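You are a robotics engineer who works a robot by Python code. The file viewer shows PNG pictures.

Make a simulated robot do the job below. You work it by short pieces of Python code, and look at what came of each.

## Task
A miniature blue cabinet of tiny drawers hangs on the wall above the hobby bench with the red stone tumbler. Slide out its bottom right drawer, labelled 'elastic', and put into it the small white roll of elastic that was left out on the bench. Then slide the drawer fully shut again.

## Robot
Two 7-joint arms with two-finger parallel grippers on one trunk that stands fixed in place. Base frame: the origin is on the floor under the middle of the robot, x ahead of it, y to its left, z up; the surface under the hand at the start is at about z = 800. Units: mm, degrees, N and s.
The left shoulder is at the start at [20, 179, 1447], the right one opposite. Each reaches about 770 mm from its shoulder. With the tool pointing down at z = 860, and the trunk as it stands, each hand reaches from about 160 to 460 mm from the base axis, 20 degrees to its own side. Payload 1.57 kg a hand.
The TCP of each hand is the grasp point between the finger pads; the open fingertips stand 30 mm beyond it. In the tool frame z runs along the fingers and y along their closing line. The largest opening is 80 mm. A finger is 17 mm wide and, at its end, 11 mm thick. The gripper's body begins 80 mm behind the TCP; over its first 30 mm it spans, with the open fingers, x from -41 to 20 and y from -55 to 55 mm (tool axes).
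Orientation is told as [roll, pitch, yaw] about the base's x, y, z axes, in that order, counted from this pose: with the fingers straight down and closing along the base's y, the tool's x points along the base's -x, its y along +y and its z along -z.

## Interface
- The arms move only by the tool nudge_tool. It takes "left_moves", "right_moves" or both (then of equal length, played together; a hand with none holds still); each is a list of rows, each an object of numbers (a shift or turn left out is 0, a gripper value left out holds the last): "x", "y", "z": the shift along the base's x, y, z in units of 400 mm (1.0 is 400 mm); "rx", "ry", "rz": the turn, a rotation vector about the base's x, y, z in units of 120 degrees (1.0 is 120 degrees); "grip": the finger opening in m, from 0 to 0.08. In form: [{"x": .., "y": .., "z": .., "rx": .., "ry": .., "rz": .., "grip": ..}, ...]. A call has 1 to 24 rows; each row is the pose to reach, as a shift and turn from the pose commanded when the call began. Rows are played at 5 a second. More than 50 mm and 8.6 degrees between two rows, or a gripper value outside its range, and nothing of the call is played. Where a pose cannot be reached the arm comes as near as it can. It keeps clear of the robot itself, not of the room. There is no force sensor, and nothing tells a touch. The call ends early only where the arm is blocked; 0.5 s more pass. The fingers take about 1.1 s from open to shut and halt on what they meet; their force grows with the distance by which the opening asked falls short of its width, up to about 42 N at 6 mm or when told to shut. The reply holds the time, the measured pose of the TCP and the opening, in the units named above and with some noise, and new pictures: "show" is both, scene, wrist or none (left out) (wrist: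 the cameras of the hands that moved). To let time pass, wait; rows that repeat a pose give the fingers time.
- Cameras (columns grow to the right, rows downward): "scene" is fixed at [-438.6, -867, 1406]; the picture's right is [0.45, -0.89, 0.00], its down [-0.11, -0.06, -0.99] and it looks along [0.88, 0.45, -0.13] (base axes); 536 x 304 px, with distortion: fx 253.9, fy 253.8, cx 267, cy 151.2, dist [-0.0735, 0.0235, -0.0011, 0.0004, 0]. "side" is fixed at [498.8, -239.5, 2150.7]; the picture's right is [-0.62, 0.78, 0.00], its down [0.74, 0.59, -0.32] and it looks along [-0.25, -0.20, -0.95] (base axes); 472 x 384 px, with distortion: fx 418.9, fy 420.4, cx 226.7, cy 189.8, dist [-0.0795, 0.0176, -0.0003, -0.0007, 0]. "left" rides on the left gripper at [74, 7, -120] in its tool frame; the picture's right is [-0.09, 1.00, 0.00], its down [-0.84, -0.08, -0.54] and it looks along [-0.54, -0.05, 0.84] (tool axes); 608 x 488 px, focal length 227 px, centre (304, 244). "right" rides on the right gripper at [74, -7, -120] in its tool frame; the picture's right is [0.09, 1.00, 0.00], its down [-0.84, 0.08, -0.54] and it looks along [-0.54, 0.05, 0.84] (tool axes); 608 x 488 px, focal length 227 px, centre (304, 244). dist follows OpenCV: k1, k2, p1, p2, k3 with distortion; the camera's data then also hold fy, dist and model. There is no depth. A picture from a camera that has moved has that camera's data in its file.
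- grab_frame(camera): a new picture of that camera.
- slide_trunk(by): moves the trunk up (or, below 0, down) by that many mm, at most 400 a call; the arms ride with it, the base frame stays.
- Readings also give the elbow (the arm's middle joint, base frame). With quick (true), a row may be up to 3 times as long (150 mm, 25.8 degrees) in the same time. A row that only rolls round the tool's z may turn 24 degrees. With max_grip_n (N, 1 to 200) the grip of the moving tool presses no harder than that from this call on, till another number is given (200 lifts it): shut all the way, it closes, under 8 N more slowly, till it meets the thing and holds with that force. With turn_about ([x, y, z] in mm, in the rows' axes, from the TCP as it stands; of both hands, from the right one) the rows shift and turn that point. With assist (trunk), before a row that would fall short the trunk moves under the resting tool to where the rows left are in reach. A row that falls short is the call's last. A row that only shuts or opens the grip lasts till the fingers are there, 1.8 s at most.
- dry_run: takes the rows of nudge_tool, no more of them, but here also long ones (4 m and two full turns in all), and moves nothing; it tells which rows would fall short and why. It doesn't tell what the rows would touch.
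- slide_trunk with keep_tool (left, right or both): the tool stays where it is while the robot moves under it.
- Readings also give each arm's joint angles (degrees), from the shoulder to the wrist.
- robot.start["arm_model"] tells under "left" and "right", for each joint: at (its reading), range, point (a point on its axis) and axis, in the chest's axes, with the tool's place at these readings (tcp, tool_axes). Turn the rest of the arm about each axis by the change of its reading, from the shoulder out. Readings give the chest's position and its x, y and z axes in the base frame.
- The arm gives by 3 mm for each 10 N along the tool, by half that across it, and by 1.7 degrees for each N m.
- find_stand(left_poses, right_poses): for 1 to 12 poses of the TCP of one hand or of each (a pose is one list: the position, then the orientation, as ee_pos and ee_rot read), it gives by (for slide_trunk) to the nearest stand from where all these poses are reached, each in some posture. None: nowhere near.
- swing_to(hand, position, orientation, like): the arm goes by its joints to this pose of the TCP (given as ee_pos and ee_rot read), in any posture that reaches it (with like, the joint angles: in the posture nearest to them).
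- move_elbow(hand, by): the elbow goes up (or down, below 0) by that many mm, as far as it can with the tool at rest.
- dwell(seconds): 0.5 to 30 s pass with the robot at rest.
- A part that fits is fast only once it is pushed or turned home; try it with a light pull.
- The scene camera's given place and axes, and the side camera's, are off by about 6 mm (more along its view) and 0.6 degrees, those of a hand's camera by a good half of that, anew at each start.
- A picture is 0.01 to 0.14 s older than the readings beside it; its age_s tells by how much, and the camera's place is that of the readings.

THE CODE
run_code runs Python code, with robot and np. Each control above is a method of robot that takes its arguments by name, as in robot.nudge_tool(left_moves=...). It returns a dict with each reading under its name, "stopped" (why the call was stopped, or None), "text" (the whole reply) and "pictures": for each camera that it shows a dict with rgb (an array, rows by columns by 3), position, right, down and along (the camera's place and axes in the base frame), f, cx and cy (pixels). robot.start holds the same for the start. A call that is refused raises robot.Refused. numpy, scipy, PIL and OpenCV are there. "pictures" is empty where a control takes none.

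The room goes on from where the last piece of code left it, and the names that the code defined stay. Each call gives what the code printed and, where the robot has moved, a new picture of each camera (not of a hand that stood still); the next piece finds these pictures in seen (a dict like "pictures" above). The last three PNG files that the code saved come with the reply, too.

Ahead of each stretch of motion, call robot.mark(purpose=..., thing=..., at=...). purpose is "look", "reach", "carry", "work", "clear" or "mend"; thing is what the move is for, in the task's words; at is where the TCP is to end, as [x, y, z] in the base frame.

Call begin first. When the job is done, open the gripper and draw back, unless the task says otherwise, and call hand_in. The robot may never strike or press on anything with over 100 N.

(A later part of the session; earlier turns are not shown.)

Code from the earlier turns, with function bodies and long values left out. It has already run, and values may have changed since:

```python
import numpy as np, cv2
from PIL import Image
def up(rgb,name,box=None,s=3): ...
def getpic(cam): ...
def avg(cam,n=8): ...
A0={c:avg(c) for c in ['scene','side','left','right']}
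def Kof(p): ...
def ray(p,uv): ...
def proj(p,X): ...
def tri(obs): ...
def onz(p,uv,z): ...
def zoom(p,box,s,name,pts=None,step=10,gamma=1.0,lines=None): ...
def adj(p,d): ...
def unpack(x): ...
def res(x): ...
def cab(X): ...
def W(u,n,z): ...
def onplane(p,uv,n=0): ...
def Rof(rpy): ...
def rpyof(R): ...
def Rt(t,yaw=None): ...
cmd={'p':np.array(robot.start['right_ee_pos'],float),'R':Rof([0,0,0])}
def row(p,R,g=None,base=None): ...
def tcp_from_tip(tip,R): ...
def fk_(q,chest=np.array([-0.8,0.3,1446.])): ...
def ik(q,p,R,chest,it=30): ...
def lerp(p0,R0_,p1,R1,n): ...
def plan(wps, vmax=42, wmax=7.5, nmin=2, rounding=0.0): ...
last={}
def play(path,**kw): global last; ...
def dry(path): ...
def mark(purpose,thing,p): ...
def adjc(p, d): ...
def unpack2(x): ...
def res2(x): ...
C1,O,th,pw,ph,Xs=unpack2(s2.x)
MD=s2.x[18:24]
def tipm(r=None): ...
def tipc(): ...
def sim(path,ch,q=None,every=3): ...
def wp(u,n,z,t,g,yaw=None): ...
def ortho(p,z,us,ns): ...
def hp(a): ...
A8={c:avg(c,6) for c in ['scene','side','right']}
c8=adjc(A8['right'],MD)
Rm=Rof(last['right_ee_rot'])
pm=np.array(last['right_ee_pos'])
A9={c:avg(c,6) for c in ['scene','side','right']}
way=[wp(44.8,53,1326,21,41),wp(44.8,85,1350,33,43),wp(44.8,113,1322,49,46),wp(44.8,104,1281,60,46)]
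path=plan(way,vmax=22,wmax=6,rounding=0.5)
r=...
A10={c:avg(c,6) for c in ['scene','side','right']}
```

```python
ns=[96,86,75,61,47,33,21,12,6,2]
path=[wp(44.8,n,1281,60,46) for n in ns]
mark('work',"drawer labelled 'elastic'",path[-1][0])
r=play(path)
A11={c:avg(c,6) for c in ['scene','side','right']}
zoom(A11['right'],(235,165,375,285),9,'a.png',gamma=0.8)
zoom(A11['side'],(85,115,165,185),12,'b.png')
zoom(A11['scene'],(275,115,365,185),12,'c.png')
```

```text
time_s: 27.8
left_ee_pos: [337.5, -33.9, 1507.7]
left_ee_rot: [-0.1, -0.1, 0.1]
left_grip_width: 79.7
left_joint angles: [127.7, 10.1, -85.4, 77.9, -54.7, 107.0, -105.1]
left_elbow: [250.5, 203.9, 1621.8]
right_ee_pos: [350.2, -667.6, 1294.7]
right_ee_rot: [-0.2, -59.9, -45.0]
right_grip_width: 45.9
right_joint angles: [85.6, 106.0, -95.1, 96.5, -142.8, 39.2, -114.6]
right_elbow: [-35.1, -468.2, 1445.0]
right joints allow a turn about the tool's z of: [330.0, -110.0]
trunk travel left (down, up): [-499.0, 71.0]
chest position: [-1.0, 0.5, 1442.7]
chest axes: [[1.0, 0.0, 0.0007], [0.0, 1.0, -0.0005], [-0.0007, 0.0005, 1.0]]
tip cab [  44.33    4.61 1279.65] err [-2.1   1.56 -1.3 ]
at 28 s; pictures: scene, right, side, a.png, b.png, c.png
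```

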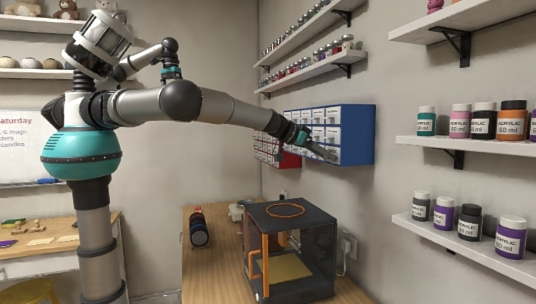

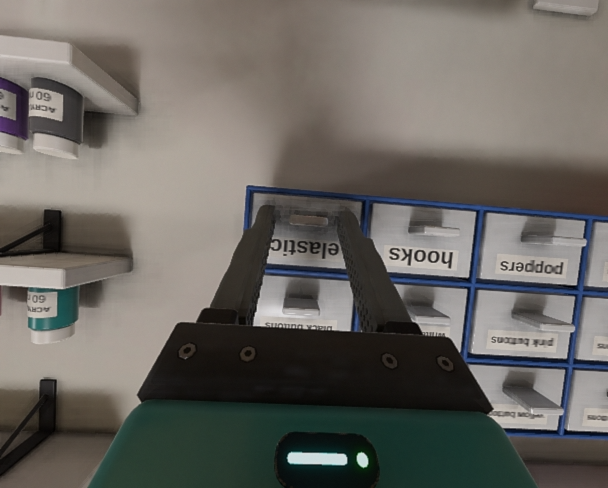

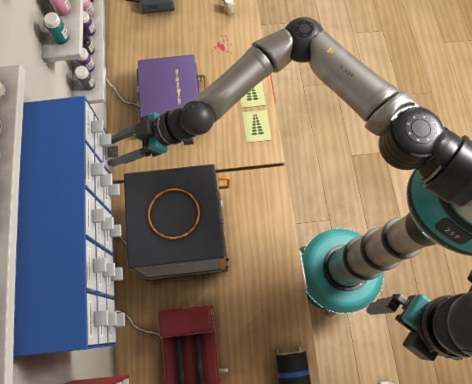

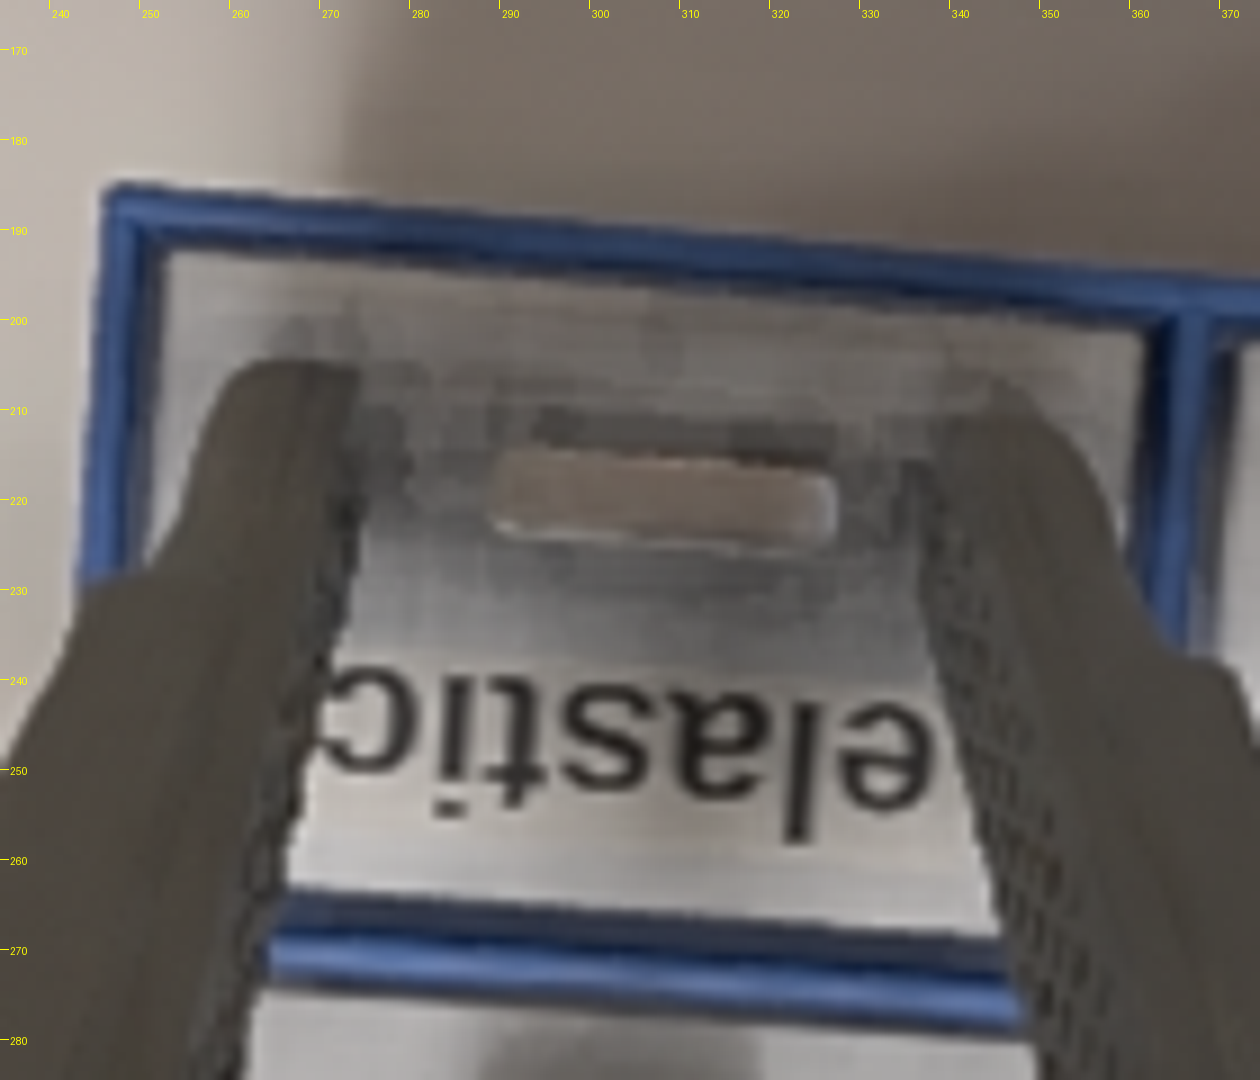

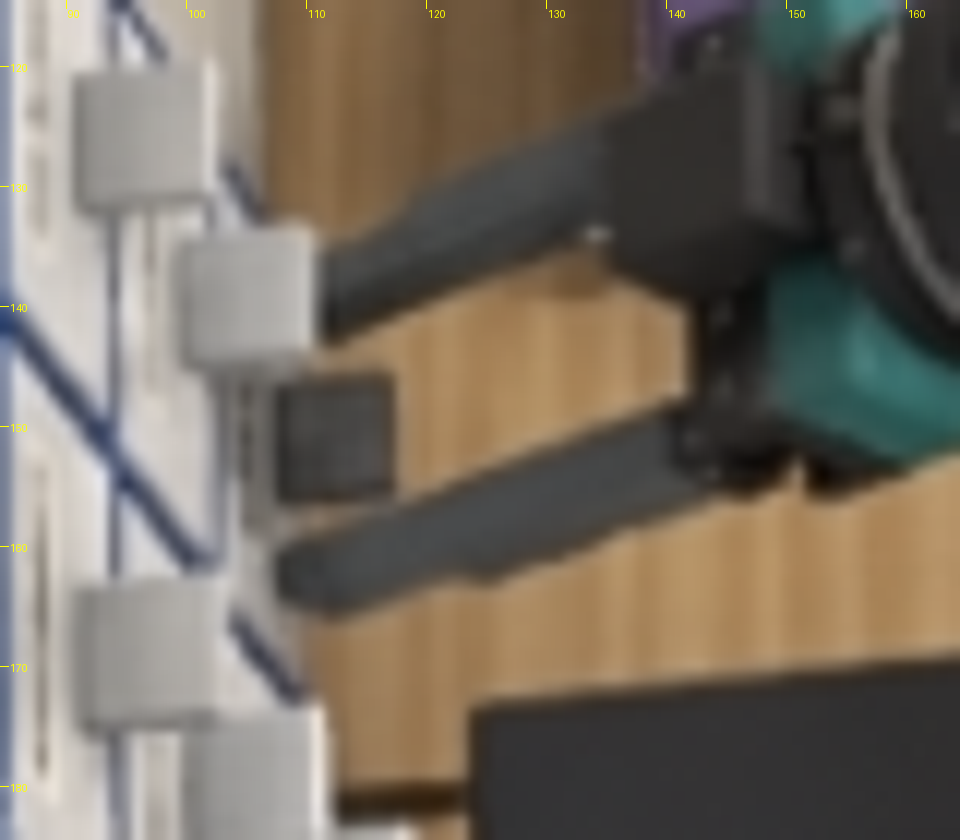

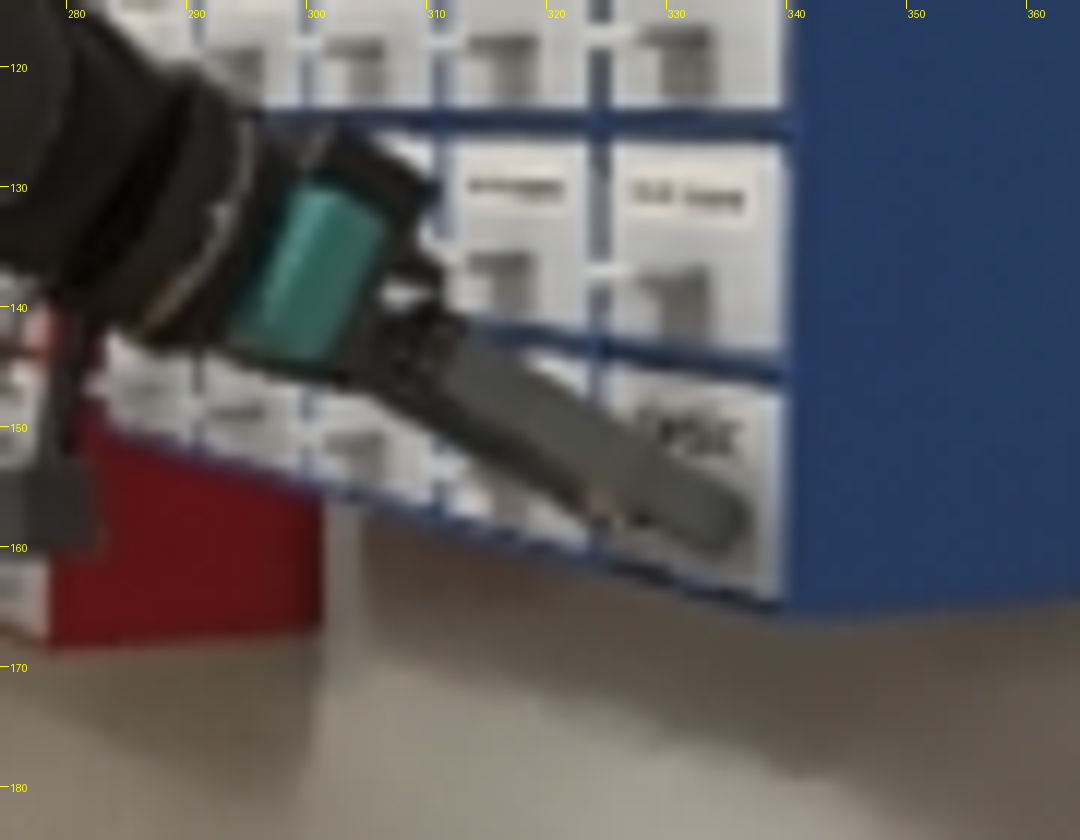

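```python
path=plan([wp(44.8,45,1283,60,52),wp(44.8,140,1305,60,80)],vmax=36,rounding=0.4)
mark('clear',"drawer labelled 'elastic'",path[-1][0])
r=play(path)
A12={c:avg(c,6) for c in ['scene','side','right']}
def side_by_side(a,b,box,s,name):
    zoom(a,box,s,'t1.png');zoom(b,box,s,'t2.png')
    i1,i2=Image.open('t1.png'),Image.open('t2.png');im=Image.new('RGB',(i1.width*2,i1.height));im.paste(i1,(0,0));im.paste(i2,(i1.width,0));im.save(name)
    import os;os.remove('t1.png');os.remove('t2.png')
side_by_side(A0['side'],A12['side'],(85,115,135,200),12,'a.png')
side_by_side(A0['side'],A12['side'],(0,0,300,384),2.5,'b.png')
for nm,A in (('start',A0),('end',A12)):
    print(nm,np.asarray(A['side']['rgb'])[149:153,113:122,2].mean(0).round())
```

```text
time_s: 29.5
left_ee_pos: [337.1, -35.1, 1505.1]
left_ee_rot: [-0.1, -0.1, 0.1]
left_grip_width: 79.7
left_joint angles: [127.5, 10.3, -85.4, 78.5, -54.8, 106.6, -104.8]
left_elbow: [249.8, 200.9, 1625.7]
right_ee_pos: [253.8, -572.1, 1321.4]
right_ee_rot: [-0.1, -60.3, -45.0]
right_grip_width: 79.9
right_joint angles: [88.7, 129.4, -93.7, 131.0, -146.9, 51.2, -110.9]
right_elbow: [-141.2, -420.0, 1444.3]
right joints allow a turn about the tool's z of: [330.0, -100.0]
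trunk travel left (down, up): [-499.0, 71.0]
chest position: [0.1, -0.2, 1443.9]
chest axes: [[1.0, 0.0, 0.0], [0.0, 1.0, 0.0], [0.0, 0.0, 1.0]]
tip cab [  43.63  140.2  1306.54] err [-1.   -0.61  1.4 ]
start [125. 126. 131. 135. 145. 126.  99.  90.  98.]
end [160. 162. 167. 174. 201. 141.  84.  74.  81.]
at 29 s; pictures: scene, right, side, a.png, b.png
```

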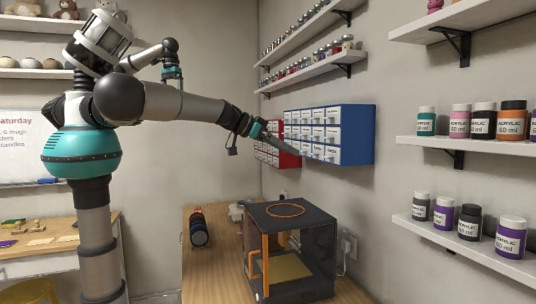

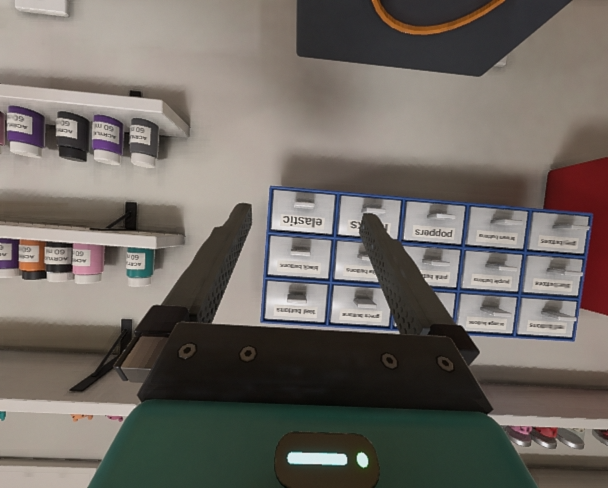

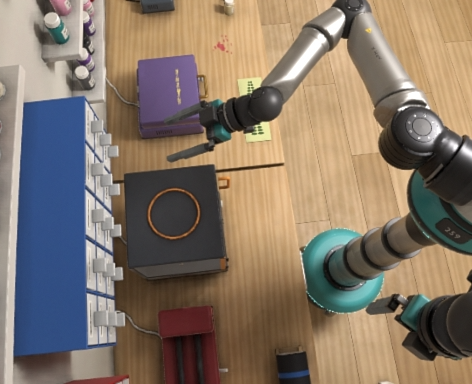

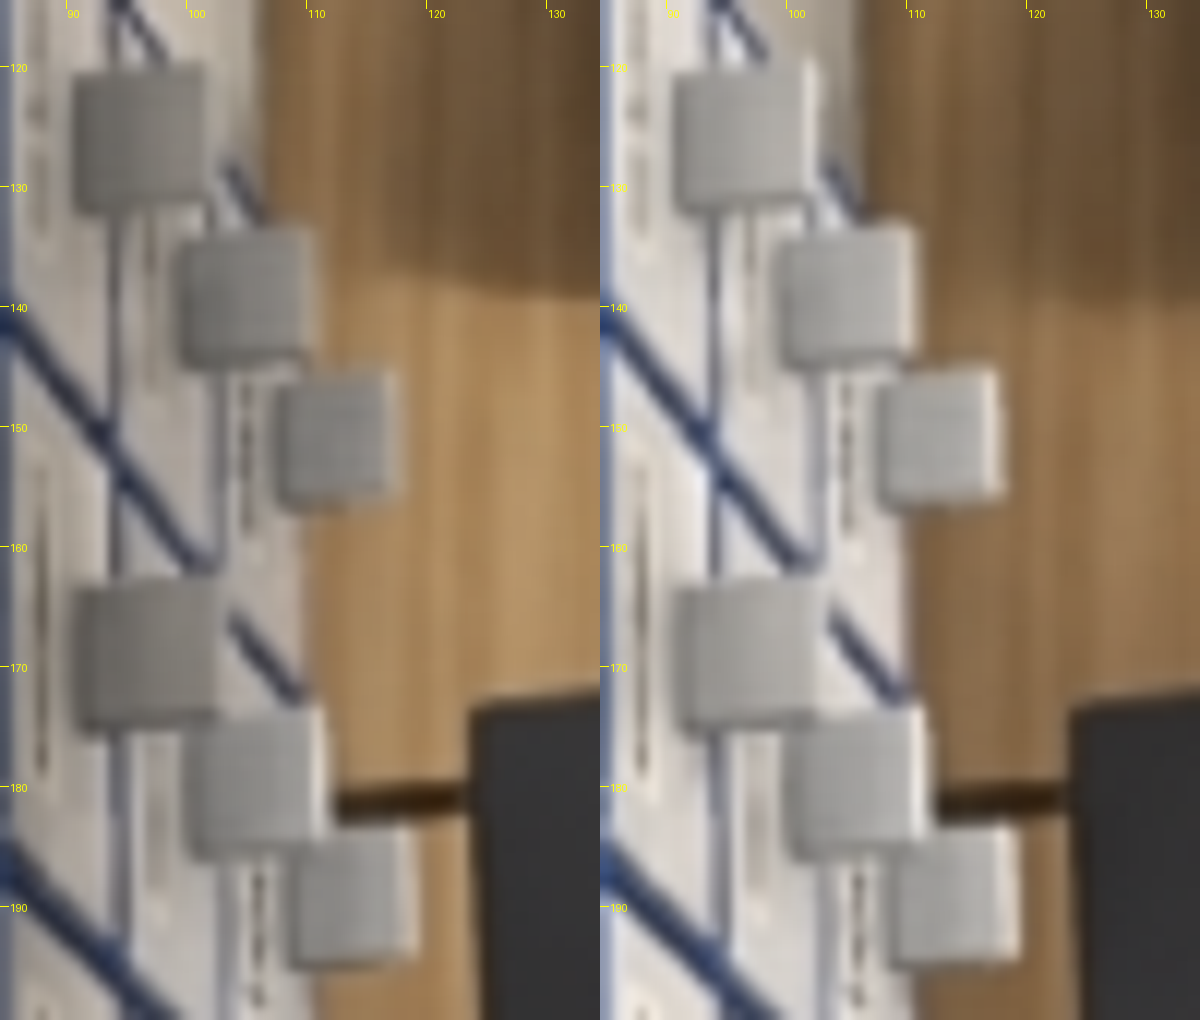

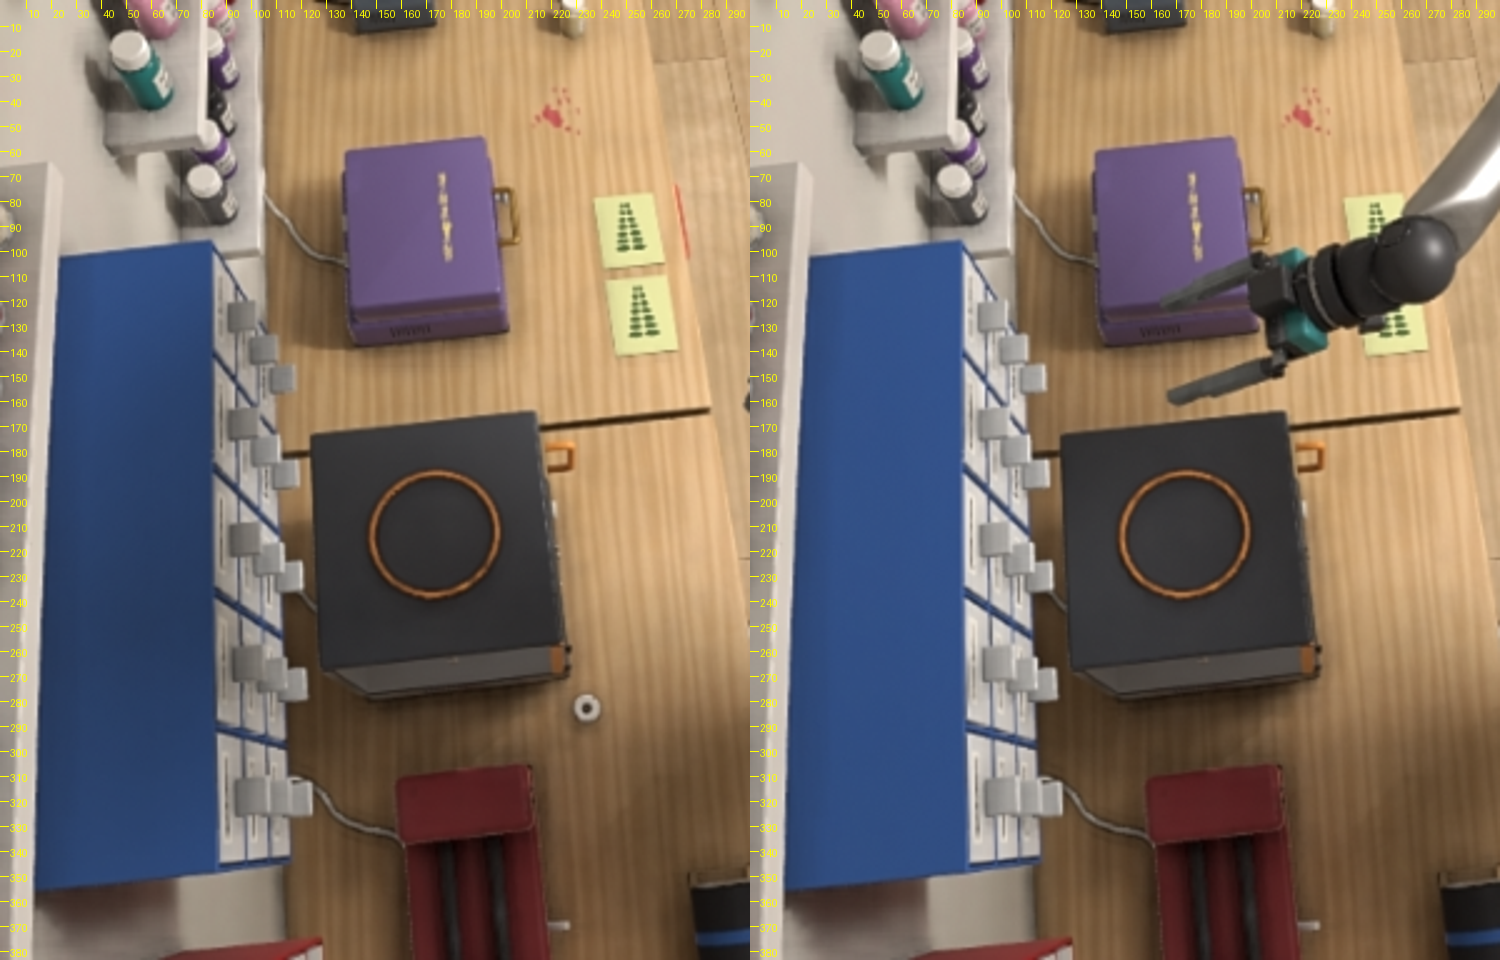

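Request:
hand_in()

```text
Handed in.
```

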